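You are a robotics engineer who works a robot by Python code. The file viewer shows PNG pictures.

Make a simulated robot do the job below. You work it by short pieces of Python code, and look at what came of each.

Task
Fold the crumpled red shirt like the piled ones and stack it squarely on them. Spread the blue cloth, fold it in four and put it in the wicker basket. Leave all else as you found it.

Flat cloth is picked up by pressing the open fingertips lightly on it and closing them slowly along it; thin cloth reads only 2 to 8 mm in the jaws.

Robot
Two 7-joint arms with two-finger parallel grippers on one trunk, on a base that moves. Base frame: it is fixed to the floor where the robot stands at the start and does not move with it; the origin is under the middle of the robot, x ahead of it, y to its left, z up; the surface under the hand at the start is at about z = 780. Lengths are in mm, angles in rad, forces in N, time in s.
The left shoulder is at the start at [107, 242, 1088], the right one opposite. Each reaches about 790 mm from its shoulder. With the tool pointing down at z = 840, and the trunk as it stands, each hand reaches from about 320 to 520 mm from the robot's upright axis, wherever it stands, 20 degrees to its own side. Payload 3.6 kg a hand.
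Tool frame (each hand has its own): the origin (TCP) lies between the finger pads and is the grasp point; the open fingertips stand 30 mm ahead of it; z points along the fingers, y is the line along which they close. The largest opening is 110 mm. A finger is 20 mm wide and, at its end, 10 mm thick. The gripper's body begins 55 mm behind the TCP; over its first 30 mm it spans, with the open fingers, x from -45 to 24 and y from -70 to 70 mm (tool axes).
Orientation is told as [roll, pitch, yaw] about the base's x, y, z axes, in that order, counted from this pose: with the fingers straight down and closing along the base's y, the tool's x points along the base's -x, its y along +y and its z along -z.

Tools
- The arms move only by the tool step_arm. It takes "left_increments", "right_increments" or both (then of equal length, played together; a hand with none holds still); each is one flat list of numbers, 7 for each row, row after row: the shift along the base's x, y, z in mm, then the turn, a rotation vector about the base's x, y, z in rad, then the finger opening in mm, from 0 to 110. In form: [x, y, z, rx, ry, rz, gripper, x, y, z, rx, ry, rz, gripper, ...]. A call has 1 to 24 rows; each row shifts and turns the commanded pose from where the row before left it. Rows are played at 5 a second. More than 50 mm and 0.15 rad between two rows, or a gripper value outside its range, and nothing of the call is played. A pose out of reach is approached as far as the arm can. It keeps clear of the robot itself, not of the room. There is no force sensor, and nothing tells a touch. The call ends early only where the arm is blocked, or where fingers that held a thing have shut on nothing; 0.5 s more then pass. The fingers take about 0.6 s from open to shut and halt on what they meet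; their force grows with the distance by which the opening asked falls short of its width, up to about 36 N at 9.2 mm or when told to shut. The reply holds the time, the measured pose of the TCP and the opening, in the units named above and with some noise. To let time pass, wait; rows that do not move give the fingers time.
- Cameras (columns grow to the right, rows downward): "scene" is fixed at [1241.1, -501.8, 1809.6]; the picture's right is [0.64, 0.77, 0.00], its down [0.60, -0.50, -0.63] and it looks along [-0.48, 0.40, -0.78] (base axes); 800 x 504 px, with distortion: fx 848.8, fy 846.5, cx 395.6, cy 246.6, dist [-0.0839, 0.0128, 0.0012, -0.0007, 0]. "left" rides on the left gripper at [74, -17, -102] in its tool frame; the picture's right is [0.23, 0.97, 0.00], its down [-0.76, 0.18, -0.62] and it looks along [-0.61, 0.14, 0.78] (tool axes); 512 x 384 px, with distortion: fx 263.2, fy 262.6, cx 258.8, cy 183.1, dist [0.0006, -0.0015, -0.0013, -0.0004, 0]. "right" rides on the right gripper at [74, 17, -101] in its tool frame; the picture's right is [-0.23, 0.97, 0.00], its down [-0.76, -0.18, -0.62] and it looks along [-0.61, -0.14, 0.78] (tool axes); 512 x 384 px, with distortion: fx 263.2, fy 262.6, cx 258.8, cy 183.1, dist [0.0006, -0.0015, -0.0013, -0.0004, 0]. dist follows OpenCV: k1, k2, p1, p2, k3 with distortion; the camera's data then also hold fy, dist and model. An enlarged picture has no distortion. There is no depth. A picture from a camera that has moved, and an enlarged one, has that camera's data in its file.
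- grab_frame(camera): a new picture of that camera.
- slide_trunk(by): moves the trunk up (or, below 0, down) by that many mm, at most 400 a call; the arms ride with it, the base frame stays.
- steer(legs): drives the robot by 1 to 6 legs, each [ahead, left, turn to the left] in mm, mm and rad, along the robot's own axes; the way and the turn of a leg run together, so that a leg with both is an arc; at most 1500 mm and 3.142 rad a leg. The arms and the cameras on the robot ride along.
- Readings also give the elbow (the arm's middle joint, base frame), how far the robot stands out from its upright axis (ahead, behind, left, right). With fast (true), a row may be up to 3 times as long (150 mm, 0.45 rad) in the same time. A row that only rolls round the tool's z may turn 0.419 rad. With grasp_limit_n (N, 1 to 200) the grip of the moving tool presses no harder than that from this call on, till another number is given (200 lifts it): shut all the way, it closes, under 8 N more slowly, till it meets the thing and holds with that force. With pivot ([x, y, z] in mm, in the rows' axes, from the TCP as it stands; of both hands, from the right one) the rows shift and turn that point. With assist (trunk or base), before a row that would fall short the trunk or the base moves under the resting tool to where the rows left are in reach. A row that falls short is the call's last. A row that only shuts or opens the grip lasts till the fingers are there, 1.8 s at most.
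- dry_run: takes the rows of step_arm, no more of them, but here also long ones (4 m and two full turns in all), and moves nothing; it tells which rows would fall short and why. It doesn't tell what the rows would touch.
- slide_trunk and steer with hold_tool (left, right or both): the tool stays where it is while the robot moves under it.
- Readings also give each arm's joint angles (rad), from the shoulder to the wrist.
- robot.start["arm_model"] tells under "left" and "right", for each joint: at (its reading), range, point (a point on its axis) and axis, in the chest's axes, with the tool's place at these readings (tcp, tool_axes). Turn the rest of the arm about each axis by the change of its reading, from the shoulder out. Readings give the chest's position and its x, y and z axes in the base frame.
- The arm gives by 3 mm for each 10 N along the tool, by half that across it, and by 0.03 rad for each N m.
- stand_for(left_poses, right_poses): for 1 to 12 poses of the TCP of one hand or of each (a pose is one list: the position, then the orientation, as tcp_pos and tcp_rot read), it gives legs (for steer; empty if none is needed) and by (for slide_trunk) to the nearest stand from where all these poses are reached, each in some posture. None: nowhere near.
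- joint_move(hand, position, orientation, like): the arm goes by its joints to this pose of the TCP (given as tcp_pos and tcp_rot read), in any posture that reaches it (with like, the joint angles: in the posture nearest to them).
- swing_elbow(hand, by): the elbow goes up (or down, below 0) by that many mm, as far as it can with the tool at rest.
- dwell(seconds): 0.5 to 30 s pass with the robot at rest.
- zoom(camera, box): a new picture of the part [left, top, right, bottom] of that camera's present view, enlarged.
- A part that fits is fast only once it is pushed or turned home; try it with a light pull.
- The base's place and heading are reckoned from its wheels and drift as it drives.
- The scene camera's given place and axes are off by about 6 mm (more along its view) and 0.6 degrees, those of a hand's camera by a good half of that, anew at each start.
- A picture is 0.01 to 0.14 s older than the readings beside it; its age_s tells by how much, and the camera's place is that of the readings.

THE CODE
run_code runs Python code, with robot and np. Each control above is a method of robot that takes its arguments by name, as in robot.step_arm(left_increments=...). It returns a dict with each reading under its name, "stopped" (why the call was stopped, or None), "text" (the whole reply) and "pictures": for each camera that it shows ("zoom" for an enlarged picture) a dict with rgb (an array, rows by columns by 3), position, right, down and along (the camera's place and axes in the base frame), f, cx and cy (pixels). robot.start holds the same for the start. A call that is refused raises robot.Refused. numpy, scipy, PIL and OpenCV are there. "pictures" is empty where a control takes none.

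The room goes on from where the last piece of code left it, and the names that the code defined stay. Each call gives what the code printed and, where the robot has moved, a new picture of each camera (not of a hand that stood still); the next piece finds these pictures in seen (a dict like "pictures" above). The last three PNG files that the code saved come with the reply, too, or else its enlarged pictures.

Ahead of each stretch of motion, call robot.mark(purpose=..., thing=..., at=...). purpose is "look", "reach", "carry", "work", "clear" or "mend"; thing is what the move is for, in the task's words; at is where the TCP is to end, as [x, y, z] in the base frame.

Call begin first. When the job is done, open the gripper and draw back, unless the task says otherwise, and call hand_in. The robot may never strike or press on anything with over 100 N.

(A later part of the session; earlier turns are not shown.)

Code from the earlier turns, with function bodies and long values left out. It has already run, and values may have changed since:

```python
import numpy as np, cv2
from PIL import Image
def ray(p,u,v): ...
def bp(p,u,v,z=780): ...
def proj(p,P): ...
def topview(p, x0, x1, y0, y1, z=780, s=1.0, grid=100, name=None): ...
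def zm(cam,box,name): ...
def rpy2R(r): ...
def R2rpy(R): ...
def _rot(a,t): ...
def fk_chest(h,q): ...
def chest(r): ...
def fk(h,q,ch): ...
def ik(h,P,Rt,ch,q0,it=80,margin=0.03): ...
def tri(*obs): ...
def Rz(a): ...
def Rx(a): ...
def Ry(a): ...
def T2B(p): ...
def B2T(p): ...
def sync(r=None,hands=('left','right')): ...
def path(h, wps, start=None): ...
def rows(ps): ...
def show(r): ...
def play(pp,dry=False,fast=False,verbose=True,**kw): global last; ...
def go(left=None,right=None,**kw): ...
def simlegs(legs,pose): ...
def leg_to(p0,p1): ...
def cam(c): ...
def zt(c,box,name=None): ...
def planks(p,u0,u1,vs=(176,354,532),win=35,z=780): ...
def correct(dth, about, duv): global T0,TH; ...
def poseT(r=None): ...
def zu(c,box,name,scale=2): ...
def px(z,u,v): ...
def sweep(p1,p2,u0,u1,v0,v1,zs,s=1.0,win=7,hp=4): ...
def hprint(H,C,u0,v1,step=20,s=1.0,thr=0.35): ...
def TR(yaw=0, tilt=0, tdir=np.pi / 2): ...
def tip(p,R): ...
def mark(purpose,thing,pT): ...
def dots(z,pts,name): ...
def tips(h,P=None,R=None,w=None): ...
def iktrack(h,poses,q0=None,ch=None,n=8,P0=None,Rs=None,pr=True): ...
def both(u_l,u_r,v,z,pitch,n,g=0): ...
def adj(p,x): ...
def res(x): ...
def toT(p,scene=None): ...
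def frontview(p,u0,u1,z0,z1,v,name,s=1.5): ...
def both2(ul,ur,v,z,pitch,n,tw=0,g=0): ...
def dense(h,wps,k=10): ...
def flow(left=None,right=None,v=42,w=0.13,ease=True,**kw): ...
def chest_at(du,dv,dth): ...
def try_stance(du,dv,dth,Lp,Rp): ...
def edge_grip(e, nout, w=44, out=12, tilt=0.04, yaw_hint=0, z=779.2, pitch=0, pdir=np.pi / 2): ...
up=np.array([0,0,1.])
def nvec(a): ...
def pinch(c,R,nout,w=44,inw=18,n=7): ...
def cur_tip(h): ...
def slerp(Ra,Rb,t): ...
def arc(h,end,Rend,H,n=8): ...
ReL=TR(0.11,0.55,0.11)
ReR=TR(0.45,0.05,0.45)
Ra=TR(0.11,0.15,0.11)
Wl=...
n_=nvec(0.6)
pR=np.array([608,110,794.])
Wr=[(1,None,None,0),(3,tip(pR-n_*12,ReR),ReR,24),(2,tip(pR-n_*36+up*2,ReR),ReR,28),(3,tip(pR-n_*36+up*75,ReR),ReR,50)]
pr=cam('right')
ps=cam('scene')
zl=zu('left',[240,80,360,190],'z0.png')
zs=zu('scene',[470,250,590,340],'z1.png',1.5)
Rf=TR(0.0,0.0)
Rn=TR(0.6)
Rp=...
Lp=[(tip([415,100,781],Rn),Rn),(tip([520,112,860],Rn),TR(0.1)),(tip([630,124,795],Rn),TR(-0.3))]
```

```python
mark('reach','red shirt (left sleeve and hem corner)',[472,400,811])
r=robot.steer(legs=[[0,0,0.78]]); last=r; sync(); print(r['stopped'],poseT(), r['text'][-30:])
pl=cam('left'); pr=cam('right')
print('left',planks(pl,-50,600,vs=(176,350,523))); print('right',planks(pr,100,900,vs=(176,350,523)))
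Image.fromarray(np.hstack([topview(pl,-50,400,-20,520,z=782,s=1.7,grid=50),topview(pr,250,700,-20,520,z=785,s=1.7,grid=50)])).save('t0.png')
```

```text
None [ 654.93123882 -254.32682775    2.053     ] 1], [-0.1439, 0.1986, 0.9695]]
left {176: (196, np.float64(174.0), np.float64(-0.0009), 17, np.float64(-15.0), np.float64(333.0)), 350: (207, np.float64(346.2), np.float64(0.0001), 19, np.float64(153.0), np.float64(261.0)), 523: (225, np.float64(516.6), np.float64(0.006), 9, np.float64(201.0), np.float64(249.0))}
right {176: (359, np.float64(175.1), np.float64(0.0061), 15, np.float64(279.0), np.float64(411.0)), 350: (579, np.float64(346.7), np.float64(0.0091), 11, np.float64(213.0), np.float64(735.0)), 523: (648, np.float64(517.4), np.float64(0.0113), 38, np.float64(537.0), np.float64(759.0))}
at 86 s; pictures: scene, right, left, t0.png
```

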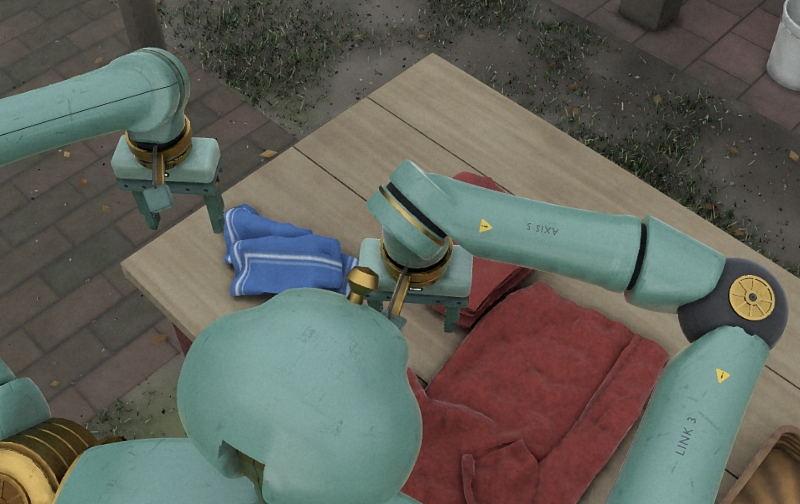

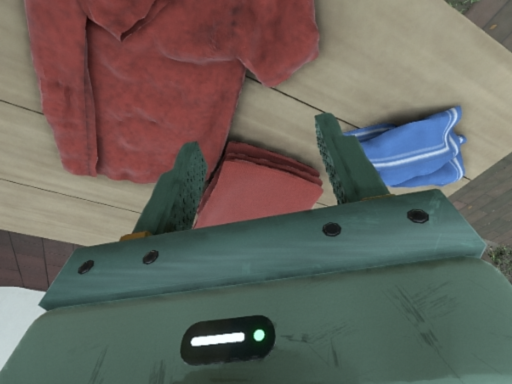

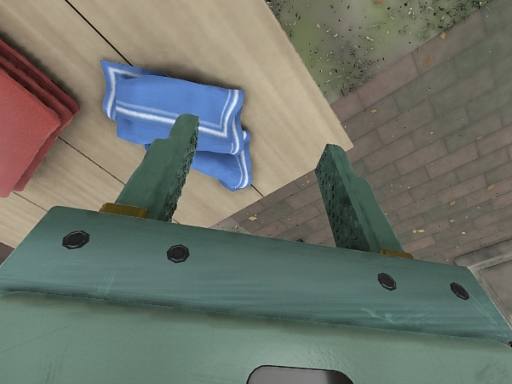

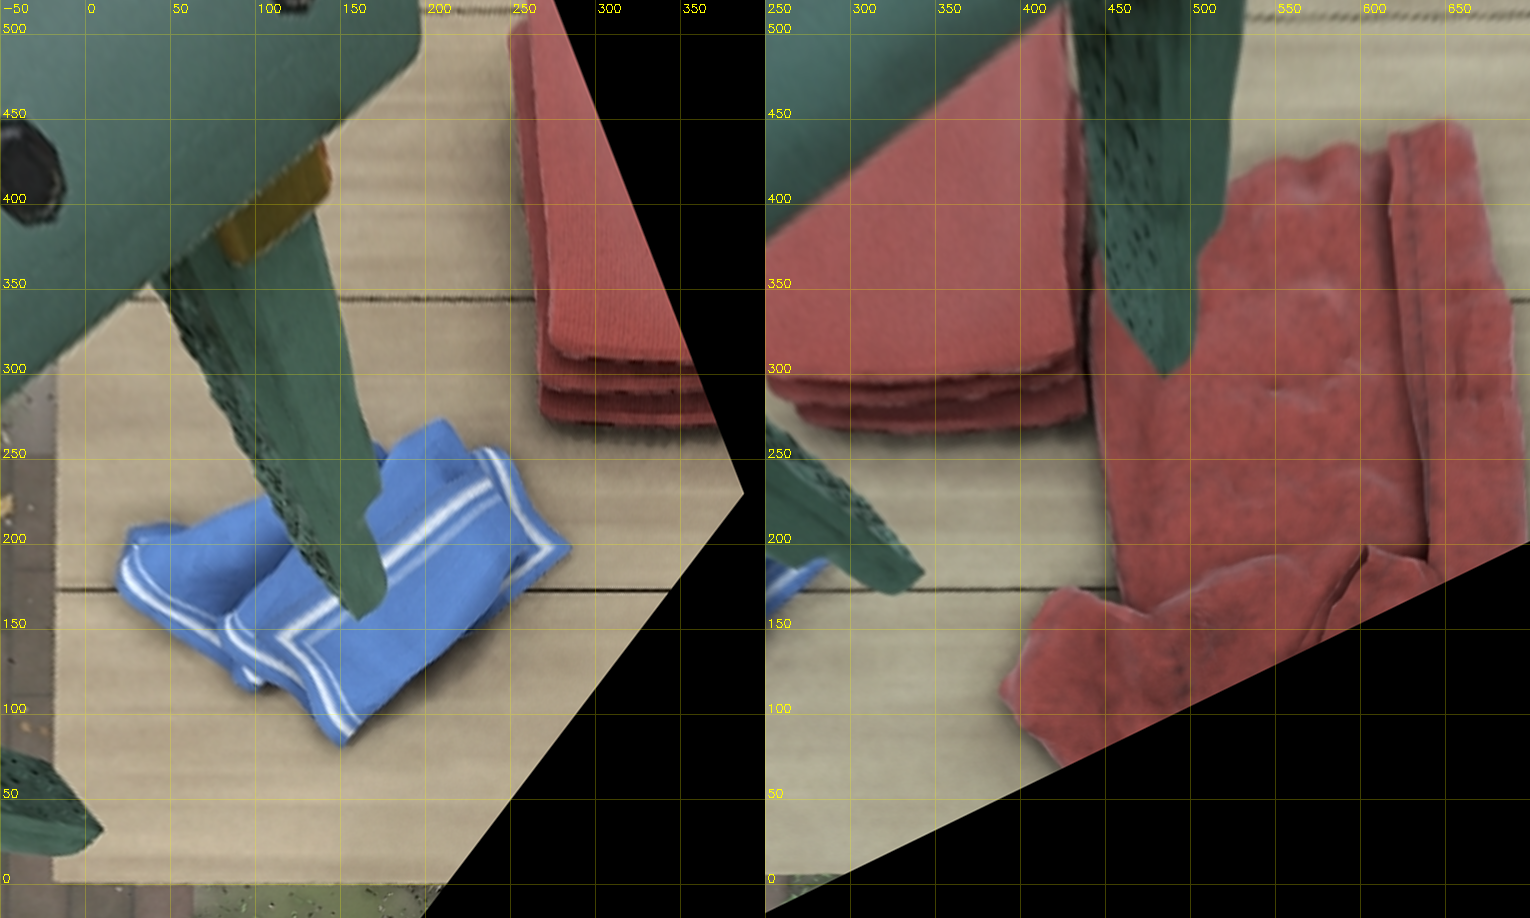

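```python
cR,RfR=edge_grip([453,402],np.pi-0.05,w=40,out=3,tilt=-0.02); cL,RnL=edge_grip([404,92],-2.42,yaw_hint=0.7)
Wr=[(8,tip(cR+[10,-40,130],RfR),TR(0.05),50),(4,tip(cR+up*60,RfR),RfR,40)]
Wl=[(4,T2B([250,60,1010]),None,60),(8,tip(cL+up*75,RnL),RnL,44)]
r=flow(left=Wl,right=Wr,dry=True)
if 'every row' in r['text']:
    flow(left=Wl,right=Wr)
    zl=zu('left',[130,0,390,195],'z0.png'); zr=zu('right',[150,20,370,185],'z1.png')
    dots(zl,tips('left',tip(cL,RnL),RnL,44),'z0.png')
    Pr=tip(cR,RfR); ex=[B2T(Pr+RfR@[x,y,z]) for x,y,z in [(10,20,30),(-10,20,30),(10,30,30),(-10,30,30),(10,38,-10),(-10,38,-10),(0,-20,30)]]
    dots(zr,ex,'z1.png'); print(np.round(ex))
```

```text
left rows 11 max step 38.5 0.01
right rows 11 max step 38.5 0.119
DRY: every row is in reach
t=89.3 stopped=None
 left: T[410.5  97.6 884.5] cmdT[410.6  97.8 884.2] w=44.6 q=[ 2.23  0.33 -2.05  2.04  2.13 -1.26  2.15] elbowT=[ 188.  -56. 1197.]
 right: T[471.1 401.3 868.4] cmdT[470.6 401.1 869.2] w=41.0 q=[ 1.82  0.26 -1.7   0.92 -2.03  1.75 -2.51] elbowT=[ 722.  251. 1085.]
[[450. 392. 780.]
 [451. 412. 780.]
 [440. 393. 780.]
 [441. 413. 780.]
 [432. 393. 820.]
 [433. 413. 820.]
 [490. 400. 779.]]
at 89 s; pictures: scene, right, left, z0.png, z1.png
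```

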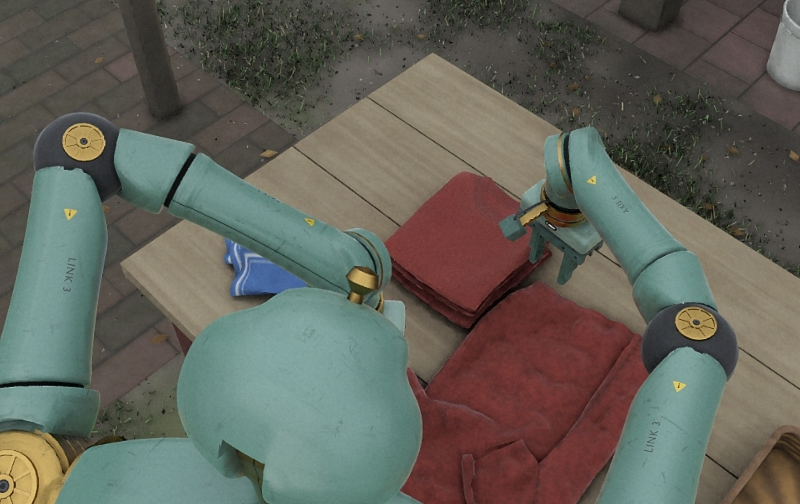

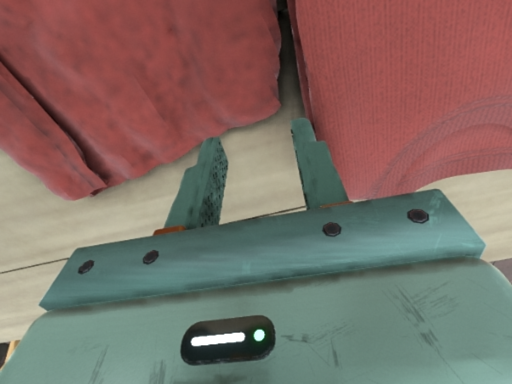

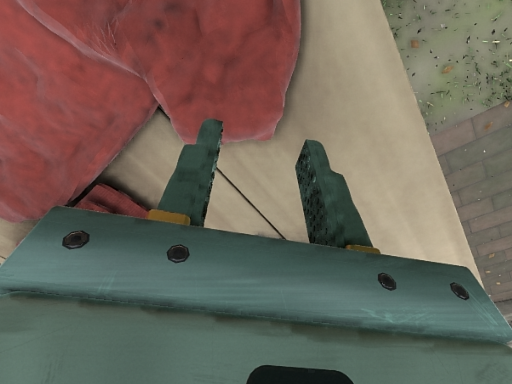

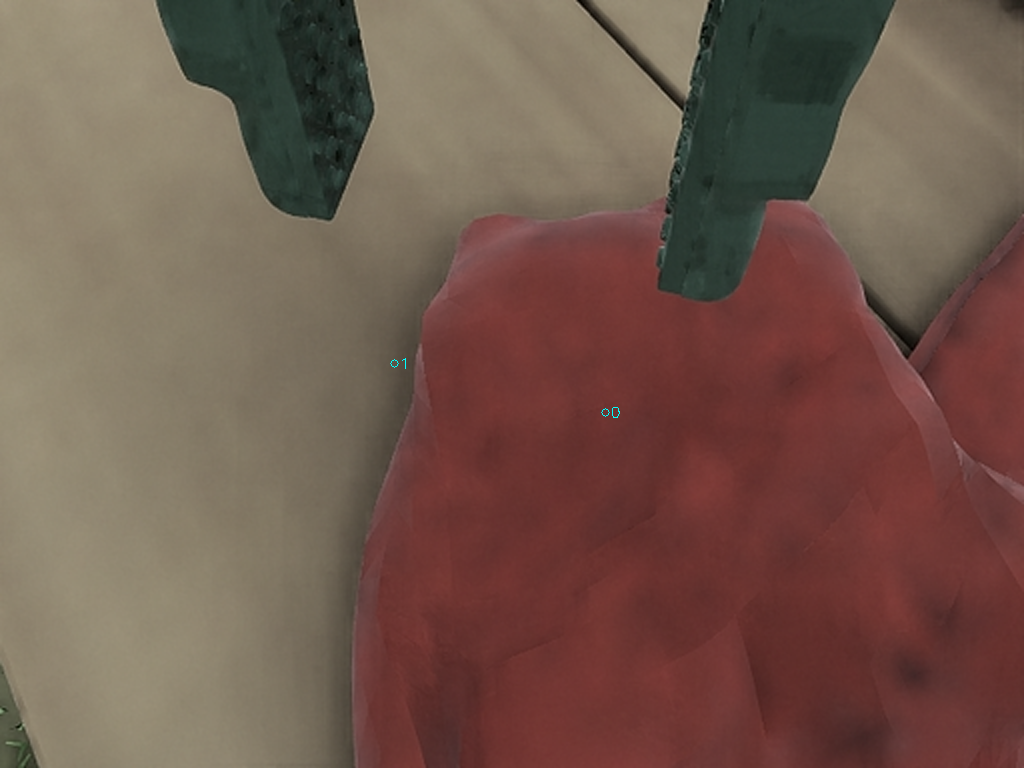

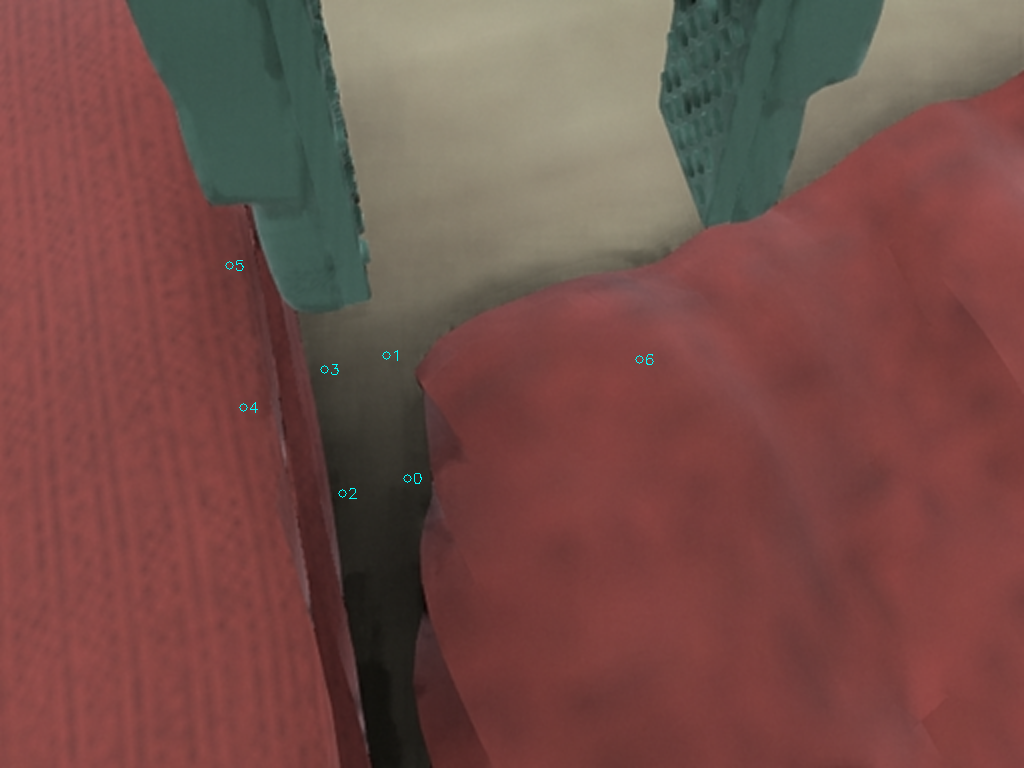

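```python
cR2,RfR2=edge_grip([455,400],np.pi-0.05,w=40,out=3,tilt=-0.07,z=781); _,RfR3=edge_grip([455,400],np.pi-0.05,tilt=0.03)
cL=cL+nvec(-2.42)*5
Wr=[(2,tip(cR2+up*14,RfR2),RfR2,40),(2,tip(cR2,RfR2),RfR2,40),(2,tip(cR2+[6,0,-1.5],RfR3),RfR3,29),(5,tip(cR2+[18,-1,-2.4],RfR3),RfR3,0),(1,None,None,0)]
go(left=pinch(cL,RnL,-2.42),right=Wr)
zl=zu('left',[130,0,390,195],'z0.png'); zr=zu('right',[130,0,390,195],'z1.png')
```

```text
t=92.3 stopped=None
 left: T[420.1 106.3 810.3] cmdT[420.4 106.4 808.6] w=3.2 q=[ 2.06  0.26 -2.12  1.96  1.92 -1.17  2.19] elbowT=[ 200.  -27. 1146.]
 right: T[488.4 397.4 810.9] cmdT[489.1 398.2 808.6] w=2.6 q=[ 1.71  0.28 -1.69  0.92 -2.09  1.7  -2.48] elbowT=[ 727.  250. 1052.]
at 92 s; pictures: scene, right, left, z0.png, z1.png
```

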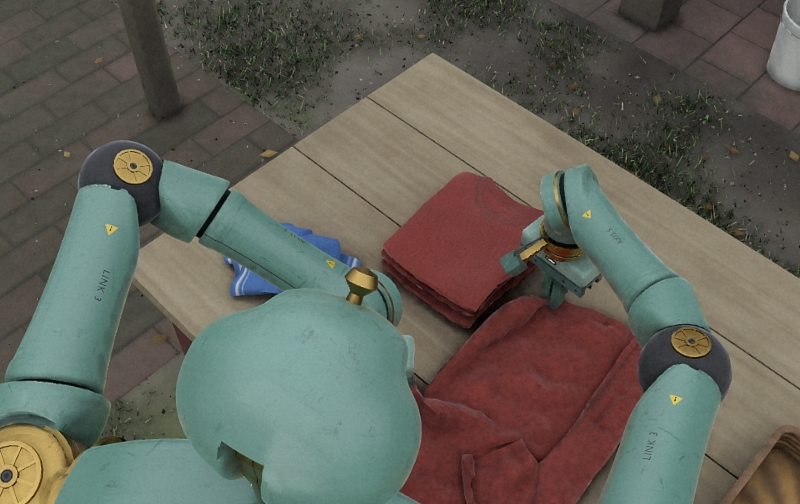

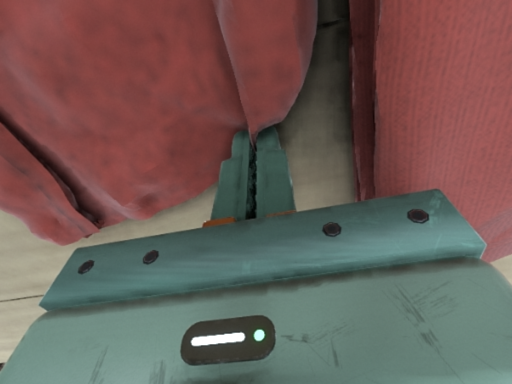

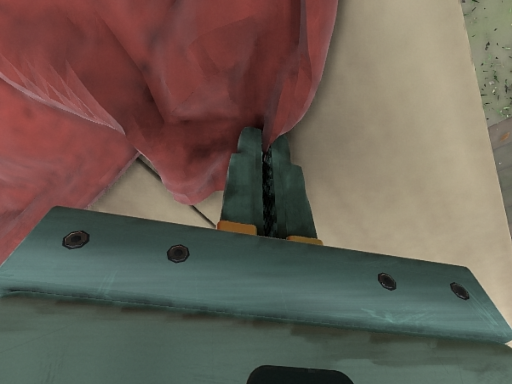

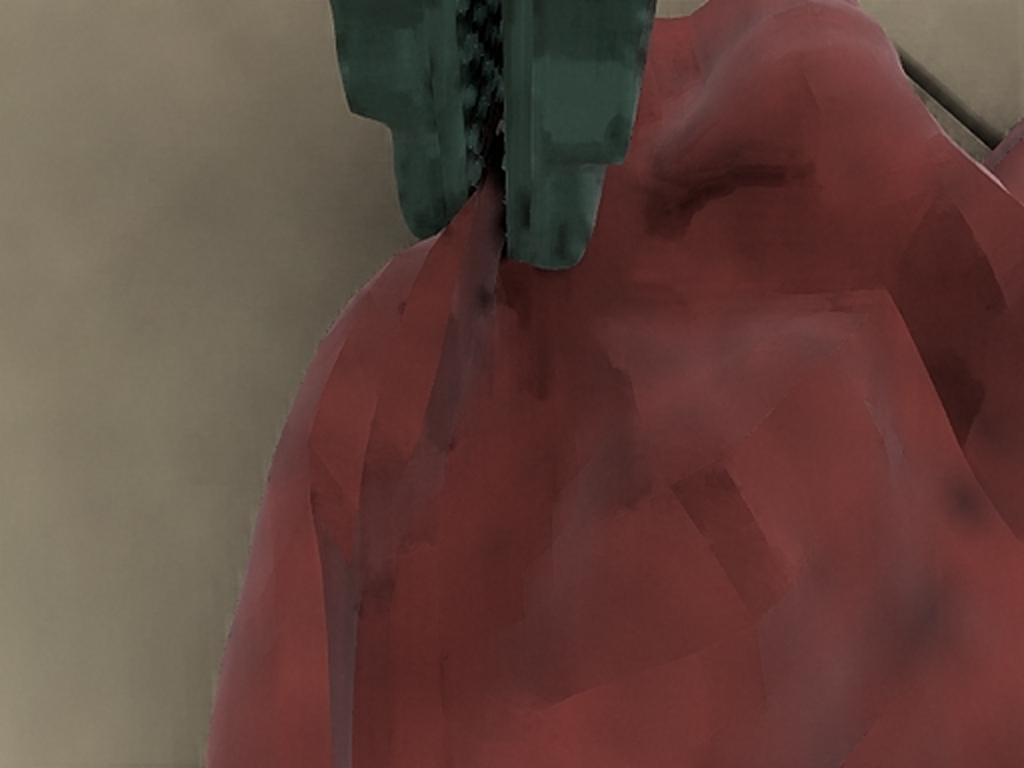

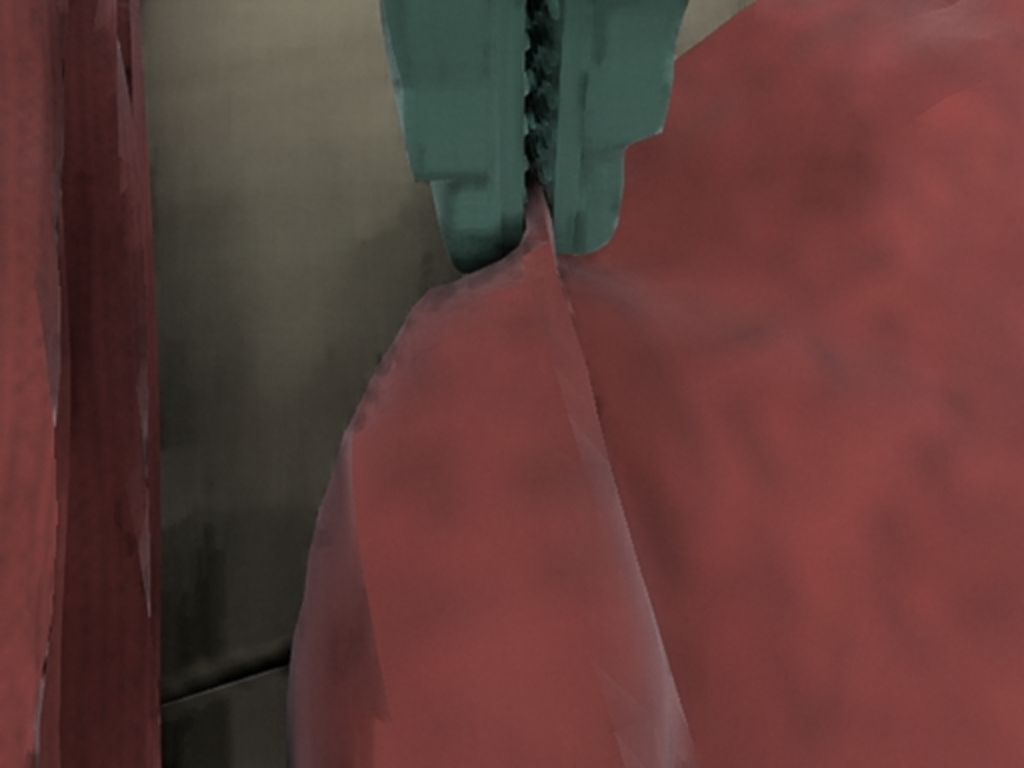

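```python
ReR=TR(0.08,0.5,np.pi+0.1); ReL=TR(-0.3,0.12,np.pi-0.3)
Wr=arc('right',[516,402,794],ReR,26); Wl=arc('left',[630,128,799],ReL,78)
mark('work','red shirt (fold the left side in)',[630,128,829])
r=flow(left=Wl,right=Wr,v=26,w=0.11,dry=True)
if 'every row' in r['text']:
    flow(left=Wl,right=Wr,v=26,w=0.11)
    pl=cam('left'); pr=cam('right'); ps=cam('scene')
    Image.fromarray(np.hstack([topview(p_,430,730,0,480,z=788,s=1.7,grid=50) for p_ in (pl,pr,ps)])).save('t0.png')
```

```text
left rows 13 max step 25.7 0.109
right rows 13 max step 8.6 0.058
DRY: every row is in reach
t=95.4 stopped=None
 left: T[634.1 126.9 829.4] cmdT[633.4 126.9 828.8] w=3.2 q=[ 1.94 -0.41 -1.88  1.5   2.13 -1.58  1.57] elbowT=[ 393.   41. 1114.]
 right: T[530.3 403.7 820.4] cmdT[530.3 403.4 820.3] w=2.3 q=[ 1.5   0.7  -1.37  1.32 -1.86  1.3  -2.58] elbowT=[ 860.  253. 1014.]
at 95 s; pictures: scene, right, left, t0.png
```

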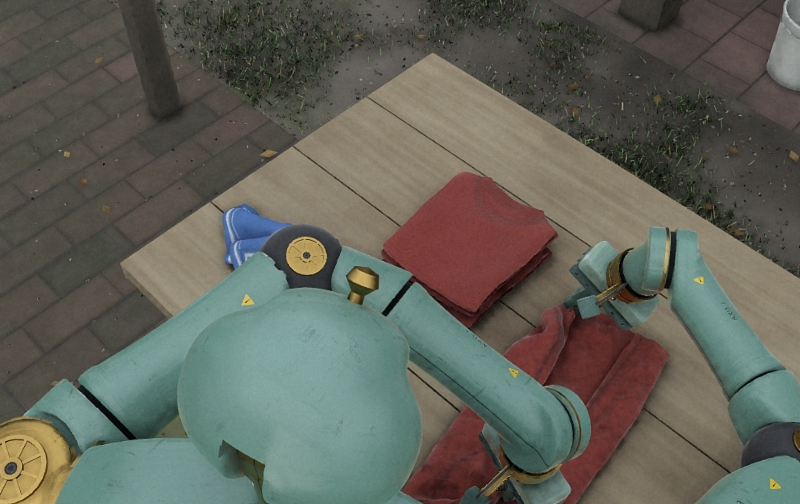

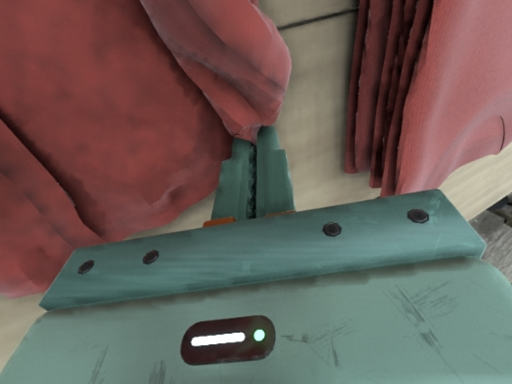

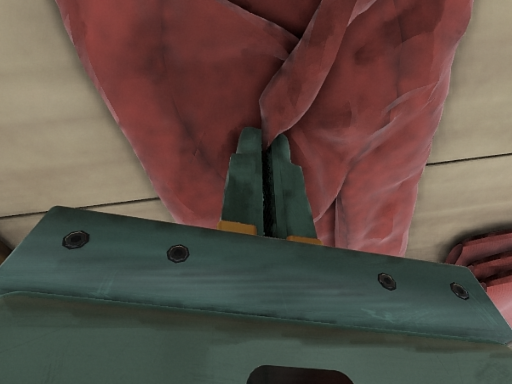

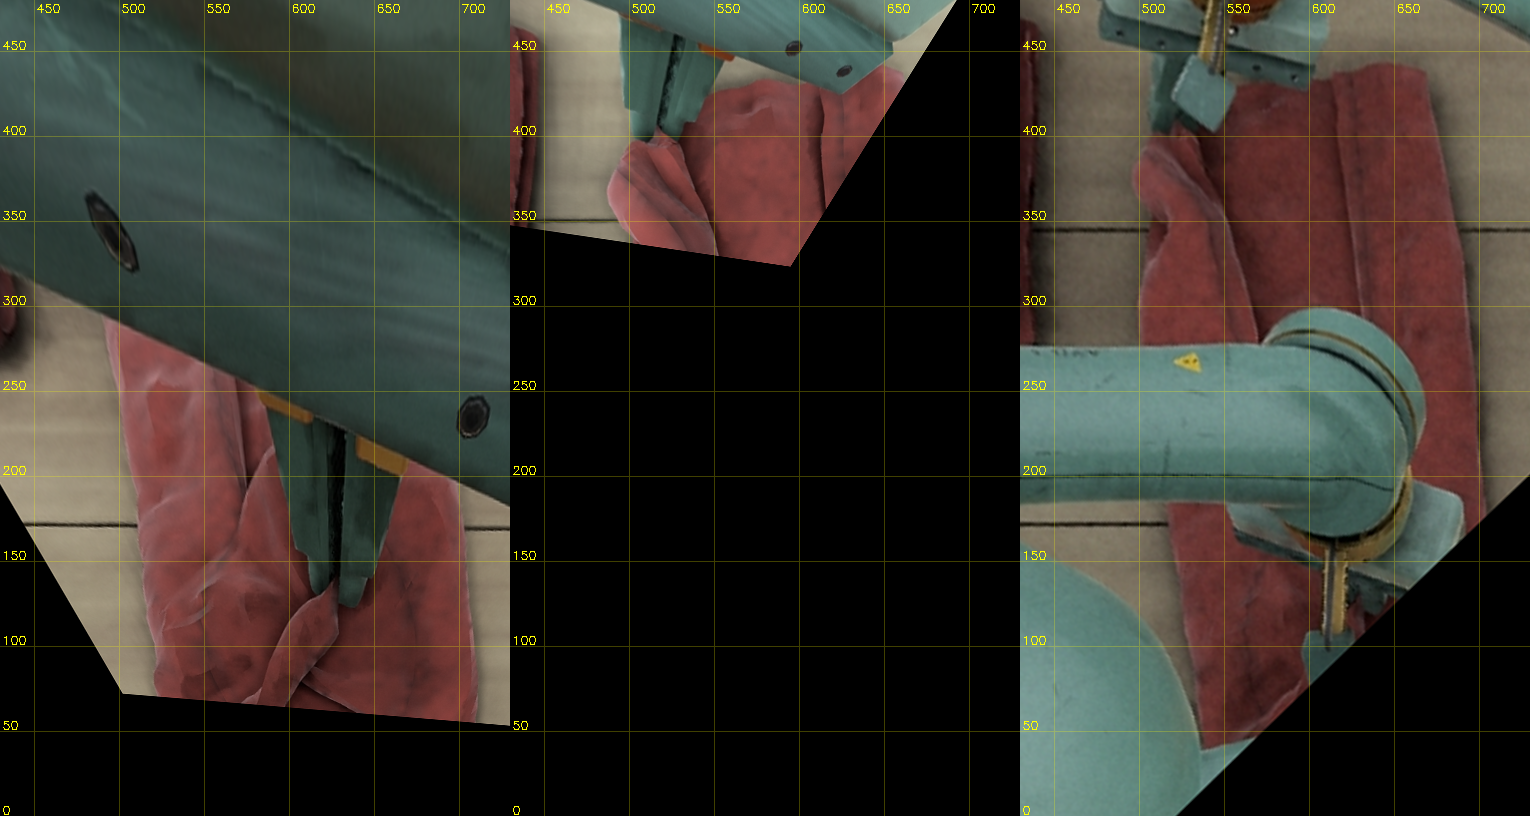

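```python
zr=zu('right',[120,0,360,180],'z1.png'); zs=zu('scene',[490,270,650,390],'z2.png',1.5)
```

```text
at 95 s; pictures: z1.png, z2.png
```

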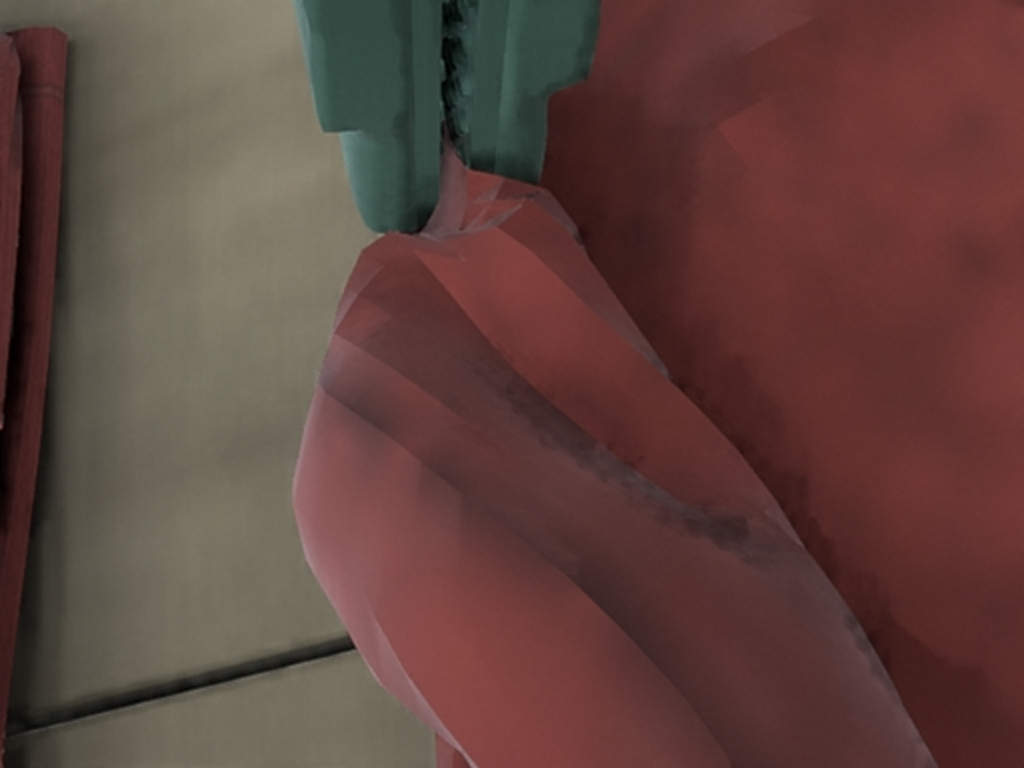

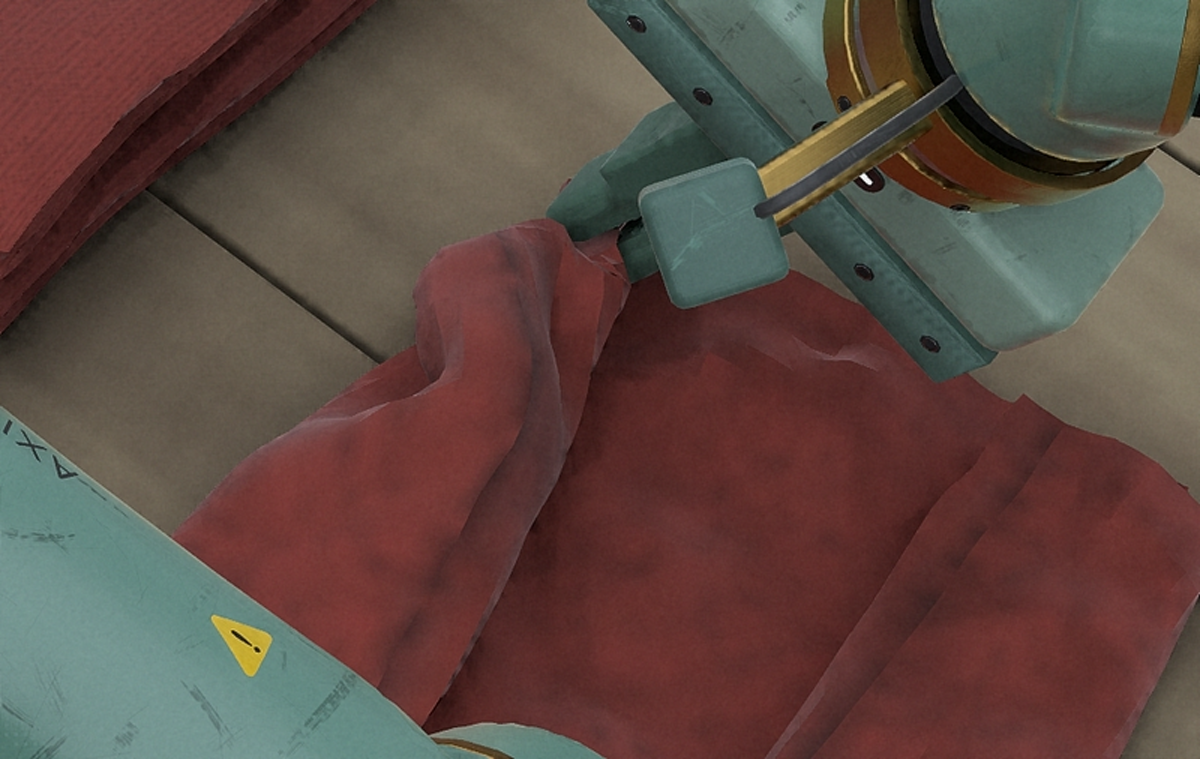

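```python
mark('clear','red shirt',[600,250,900])
Ra=TR(0.08,0.12,np.pi+0.1)
Wr=[(2,tip([503,401,795],Ra),Ra,0),(2,tip([512,402,795],Ra),Ra,24),(3,tip([556,406,796],Ra),Ra,28),(3,tip([575,405,865],Ra),Ra,50)]
n_=nvec(-0.35); pL=np.array([641,129,797.])
Wl=[(2,tip(pL,ReL),ReL,0),(2,tip(pL+n_*12+up,ReL),ReL,24),(3,tip(pL+n_*36+up*3,ReL),ReL,28),(3,tip(pL+n_*30+up*75,ReL),ReL,50)]
go(left=Wl,right=Wr)
mark('reach','red shirt (shoulders)',[620,60,1000])
flow(left=[(6,T2B([450,130,1020]),TR(-0.6,0.0),80)],right=[(6,T2B([690,280,1030]),TR(-0.1,0.0),80)])
pl=cam('left'); pr=cam('right'); ps=cam('scene')
Image.fromarray(np.hstack([topview(p_,450,750,0,480,z=788,s=1.7,grid=50) for p_ in (pl,pr,ps)])).save('t0.png')
```

```text
right rows 10 max step 33.2 0.19
Traceback (most recent call last):
  File "code57", line 7, in <module>
    go(left=Wl,right=Wr)
    ~~^^^^^^^^^^^^^^^^^^
  File "code8", line 66, in go
    return play(pp,**kw)
  File "code8", line 47, in play
    if not dry: assert m<=(150 if fast else 50) and a<=(0.45 if fast else 0.15)
                       ^^^^^^^^^^^^^^^^^^^^^^^^^^^^^^^^^^^^^^^^^^^^^^^^^^^^^^^^
AssertionError
at 95 s; pictures: none, as the robot has not moved
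```

```python
mark('clear','red shirt',[600,250,900])
Wr[0]=(3,)+Wr[0][1:]; Wl[0]=(3,)+Wl[0][1:]
go(left=Wl,right=Wr)
mark('reach','red shirt (shoulders)',[620,60,1000])
flow(left=[(6,T2B([450,130,1020]),TR(-0.6,0.0),80)],right=[(6,T2B([690,280,1030]),TR(-0.1,0.0),80)])
pl=cam('left'); pr=cam('right'); ps=cam('scene')
Image.fromarray(np.hstack([topview(p_,450,750,0,480,z=788,s=1.7,grid=50) for p_ in (pl,pr,ps)])).save('t0.png')
```

```text
time: 97.2
left_tcp_pos: [1007.8, -112.6, 827.8]
left_tcp_rot: [0.117, 0.002, 1.419]
left_gripper_width: 24.1
left_joint angles: [1.511, -0.41, -1.587, 1.443, 1.979, -2.168, 1.815]
left_elbow: [770.0, -243.0, 1006.1]
left hand out of reach, approached as far as the arm can: row 6 (row 6: joint 2 at its end (1 is at the shoulder); short by 10.0 mm and 0.0 rad)
right_tcp_pos: [841.2, 144.9, 824.2]
right_tcp_rot: [0.124, 0.0, 1.801]
right_gripper_width: 24.2
right_joint angles: [1.698, 0.52, -1.613, 1.19, -2.04, 1.585, -2.55]
right_elbow: [1132.1, 46.0, 1053.2]
left joints allow a turn about the tool's z of: [4.887, -1.222]
right joints allow a turn about the tool's z of: [5.934, -0.524]
trunk travel left (down, up): [-206.0, 557.0]
robot x, y, heading: [1063.1, -487.0, 2.2]
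stands out: [690.0, 290.0, 310.0, 440.0]
chest position: [1008.1, -416.1, 1093.3]
chest axes: [[-0.5694, 0.7848, -0.2446], [-0.8094, -0.5872, 0.0001], [-0.1436, 0.198, 0.9696]]
t=97.2 stopped=None
 left: T[655.  124.1 827.8] cmdT[655.  124.1 827.8] w=24.1 q=[ 1.51 -0.41 -1.59  1.44  1.98 -2.17  1.82] elbowT=[ 401.   30. 1006.]
 right: T[527.9 403.3 824.2] cmdT[527.9 403.3 824.2] w=24.2 q=[ 1.7   0.52 -1.61  1.19 -2.04  1.58 -2.55] elbowT=[ 801.  263. 1053.]
t=99.5 stopped=None
 left: T[ 450.5  130.1 1019.7] cmdT[ 450.  130. 1020.] w=79.1 q=[ 1.9   0.2  -1.26  1.78  2.62 -2.37  1.42] elbowT=[ 214.  -13. 1122.]
 right: T[ 690.4  280.8 1030.2] cmdT[ 690.  280. 1030.] w=78.2 q=[ 2.23  1.05 -1.63  1.99 -2.03  2.19 -2.36] elbowT=[ 966.  218. 1159.]
at 99 s; pictures: scene, right, left, t0.png
```

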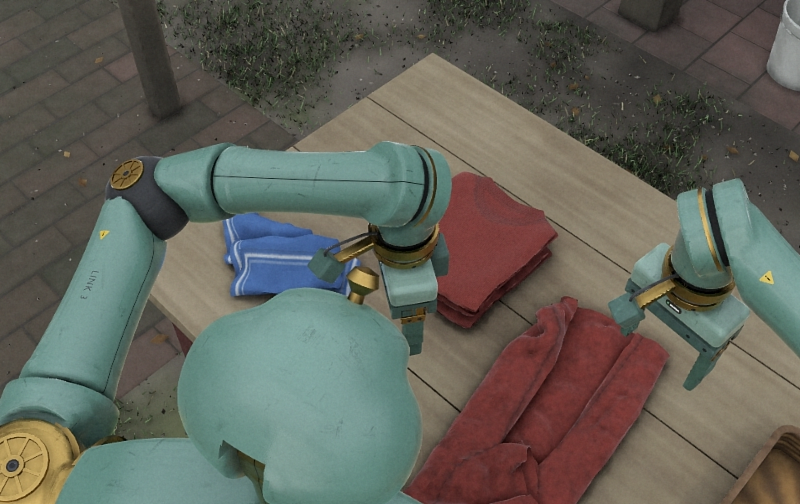

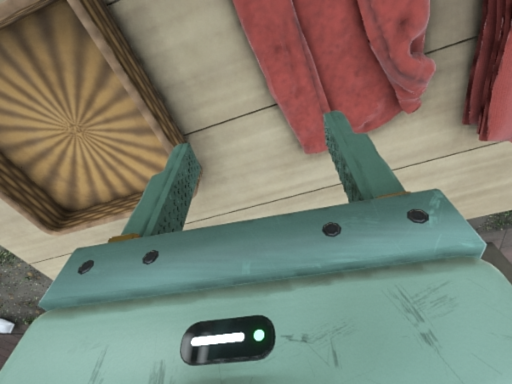

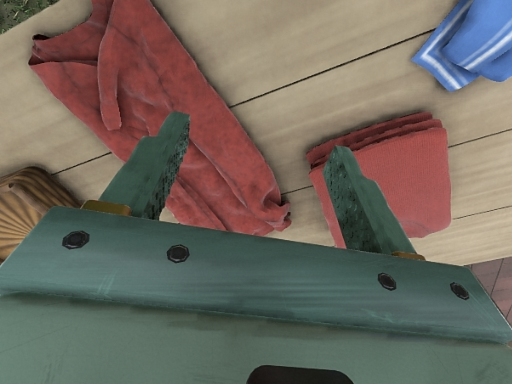

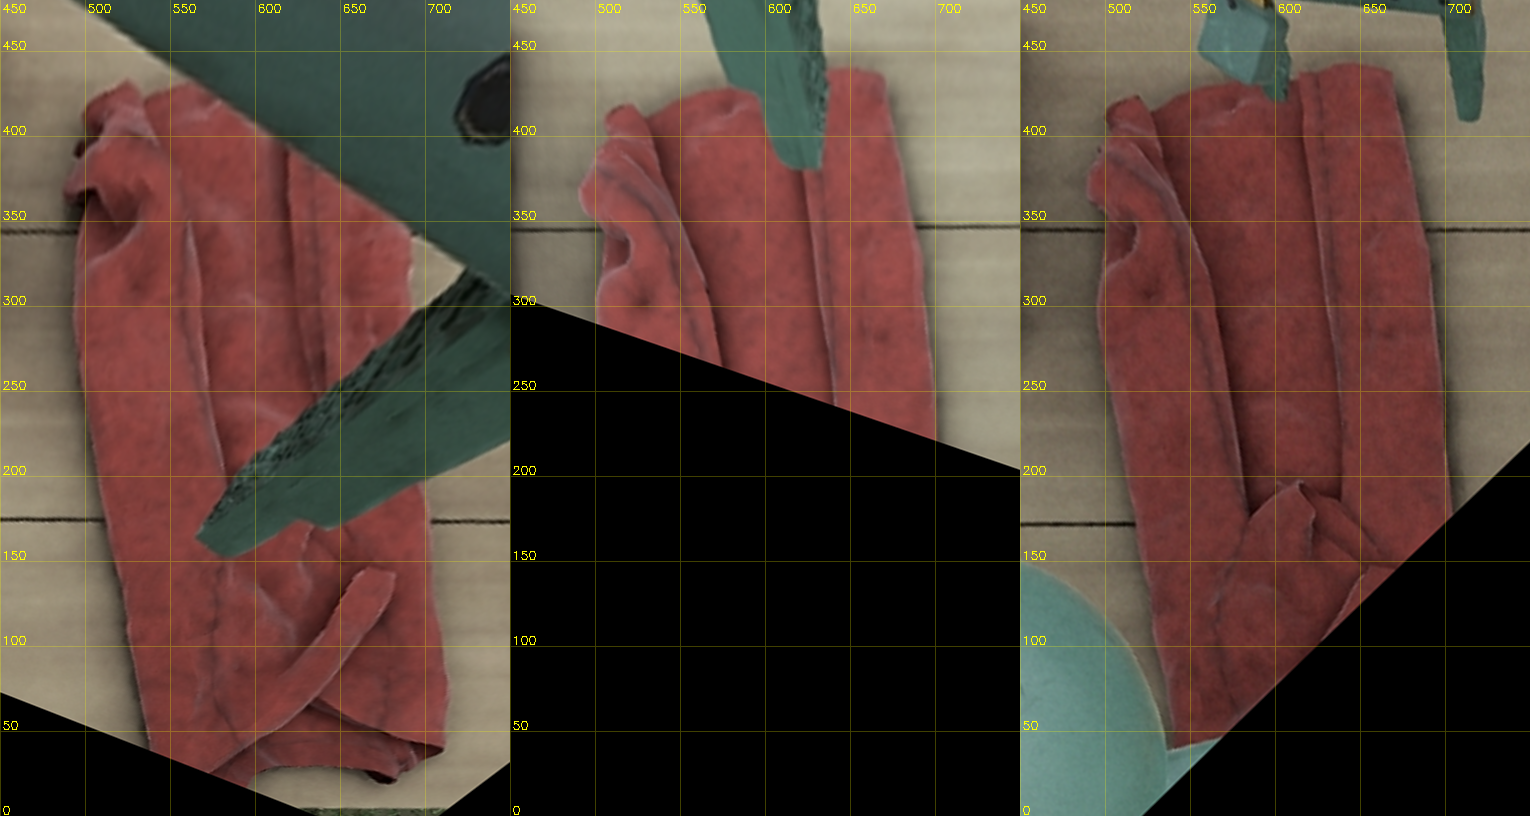

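```python
class Halt(Exception): pass
_play=play
def play(pp,dry=False,check=True,**kw):
    if dry: return _play(pp,dry=True,**kw)
    if check:
        n=max(len(v) for v in pp.values()); q={h:pp[h]+[pp[h][-1]]*(n-len(pp[h])) for h in pp}
        idx=np.unique(np.round(np.linspace(0,n-1,min(n,25))).astype(int))
        d=robot.dry_run(**{h+'_increments':[float(x) for x in rows([q[h][i] for i in idx]).ravel()] for h in q})
        if 'every row' not in d['text']: raise Halt('not played: '+d['text'])
    r=_play(pp,**kw)
    if r['stopped'] or 'short' in r['text']: raise Halt('call ended early')
    return r
zr=zu('right',[345,15,465,125],'z1.png'); zs=zu('scene',[505,280,615,370],'z2.png',1.5); zl=zu('left',[225,165,315,240],'z0.png')
```

```text
at 99 s; pictures: z1.png, z2.png, z0.png
```

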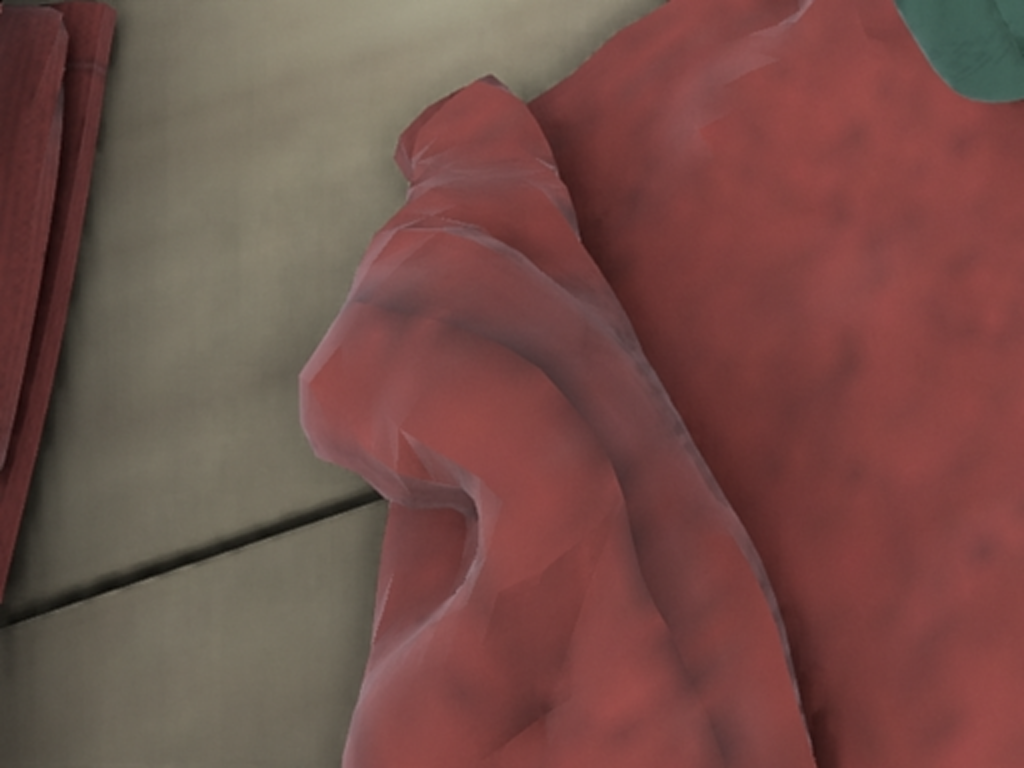

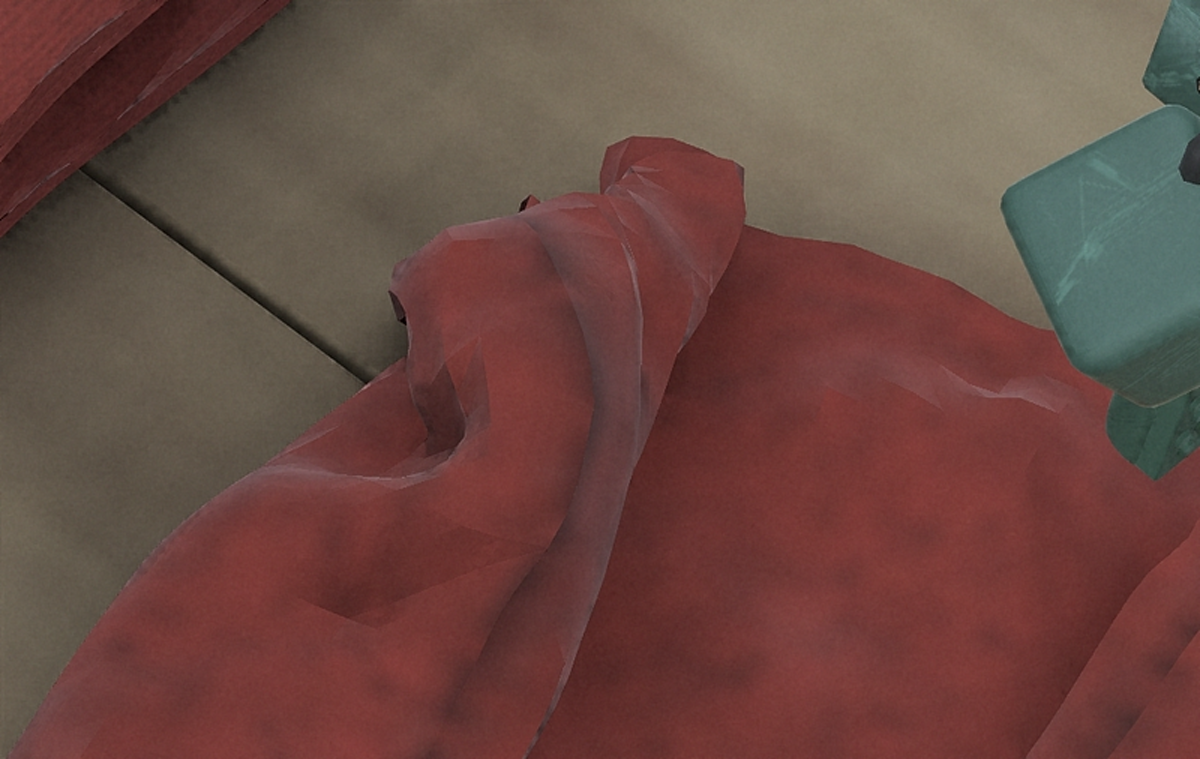

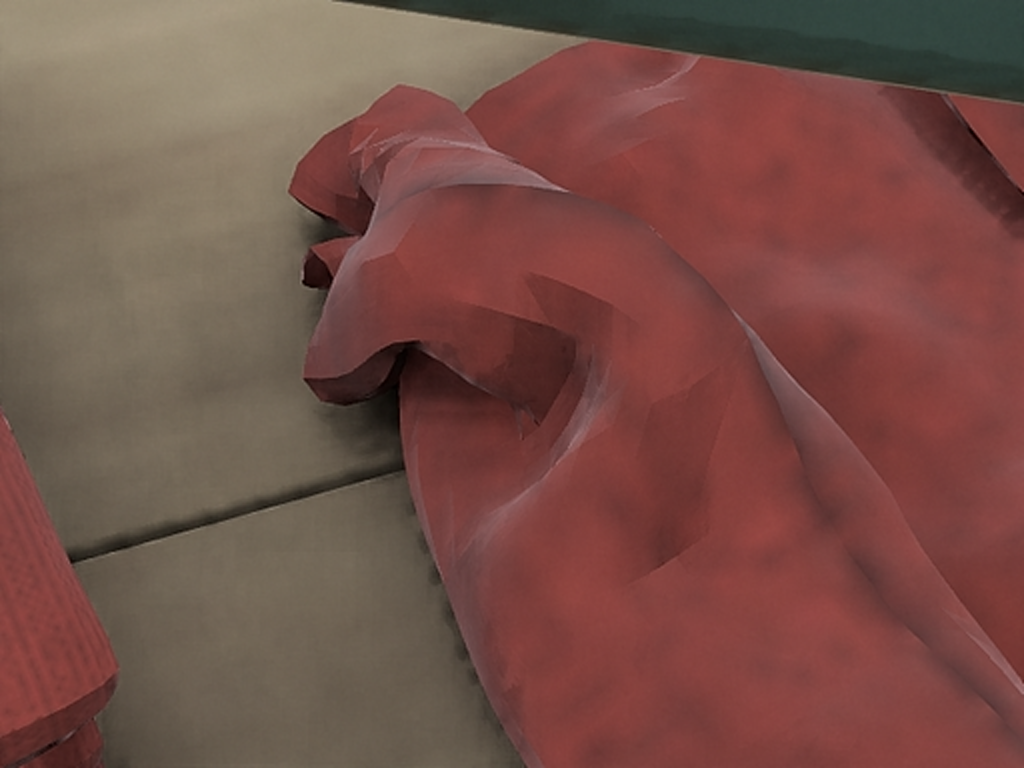

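```python
for n,a,b,c in [('peak',(492,78),(743,168),(400,86)),('hemleft',(397,152),(603,150),(291,188)),('lefttip',(300,385),(400,265),(305,378)),('crease',(402,432),(478,342),(440,308)),('dimple',(470,520),(445,452),(528,432))]:
    print(n,tri(px(zr,*a),px(zs,*b),px(zl,*c)))
print('tuck',tri(px(zs,528,200),px(zl,308,258)))
H,C=sweep(zr,zl,480,570,320,430,np.arange(774,830,1.5),s=2,win=4,hp=3)
hprint(H,C,480,430,step=8,s=2)
topview(zr,460,600,310,440,z=800,s=6,grid=10,name='t0.png')
```

```text
peak (array([522.84798988, 417.12348398, 797.82241697]), [np.float64(4.1), np.float64(0.4), np.float64(4.1)])
hemleft (array([499.51066866, 413.80015297, 783.99830902]), [np.float64(3.4), np.float64(1.7), np.float64(3.7)])
lefttip (array([487.56432358, 370.96878921, 783.65301566]), [np.float64(0.2), np.float64(1.6), np.float64(1.5)])
crease (array([511.66279824, 354.13683188, 803.38722403]), [np.float64(5.6), np.float64(2.2), np.float64(6.6)])
dimple (array([518.36080942, 339.13208997, 790.12895018]), [np.float64(3.7), np.float64(2.0), np.float64(2.9)])
tuck (array([495.91699107, 394.23209054, 787.90000665]), [np.float64(1.7), np.float64(1.7)])
      480  488  496  504  512  520  528  536  544  552  560  568
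 430   15   40   40   39   39   39   38   38   38   38   36    2
 422    2   40   40   39   39   39   38   38   38   38   36   36
 414    3   40   42   40   39   38   38   28   38   38   36   36
 406   30   30   30    .   -6   39   39   36   40   38   36   36
 398    3    3   33    .    .   46   46   16   16    .    9   38
 390   40   21    4   50   50   50   21   -4   20    .   10    .
 382    8   18    .   48   50    3    .   -4   -3   -3   12   27
 374    .   38    .    .    .    9   36   34   -2   -2    .    4
 366    9    .   34   48   12   10    9   21   22   39   21   21
 358    4    4    4    6   40   44   21   20   21   21   21   45
 350    6    6    .    8    2    .   46   46    6   20    .   20
 342    8    6   -6   39    4    .   48   38   36   38   39   24
 334    8   -6   -6   22    .    .   44   24   -4    6   40   -6
 326    9   -4   -4   28    .    .    .    .   24   -6   -6   -4
at 99 s; pictures: t0.png
```

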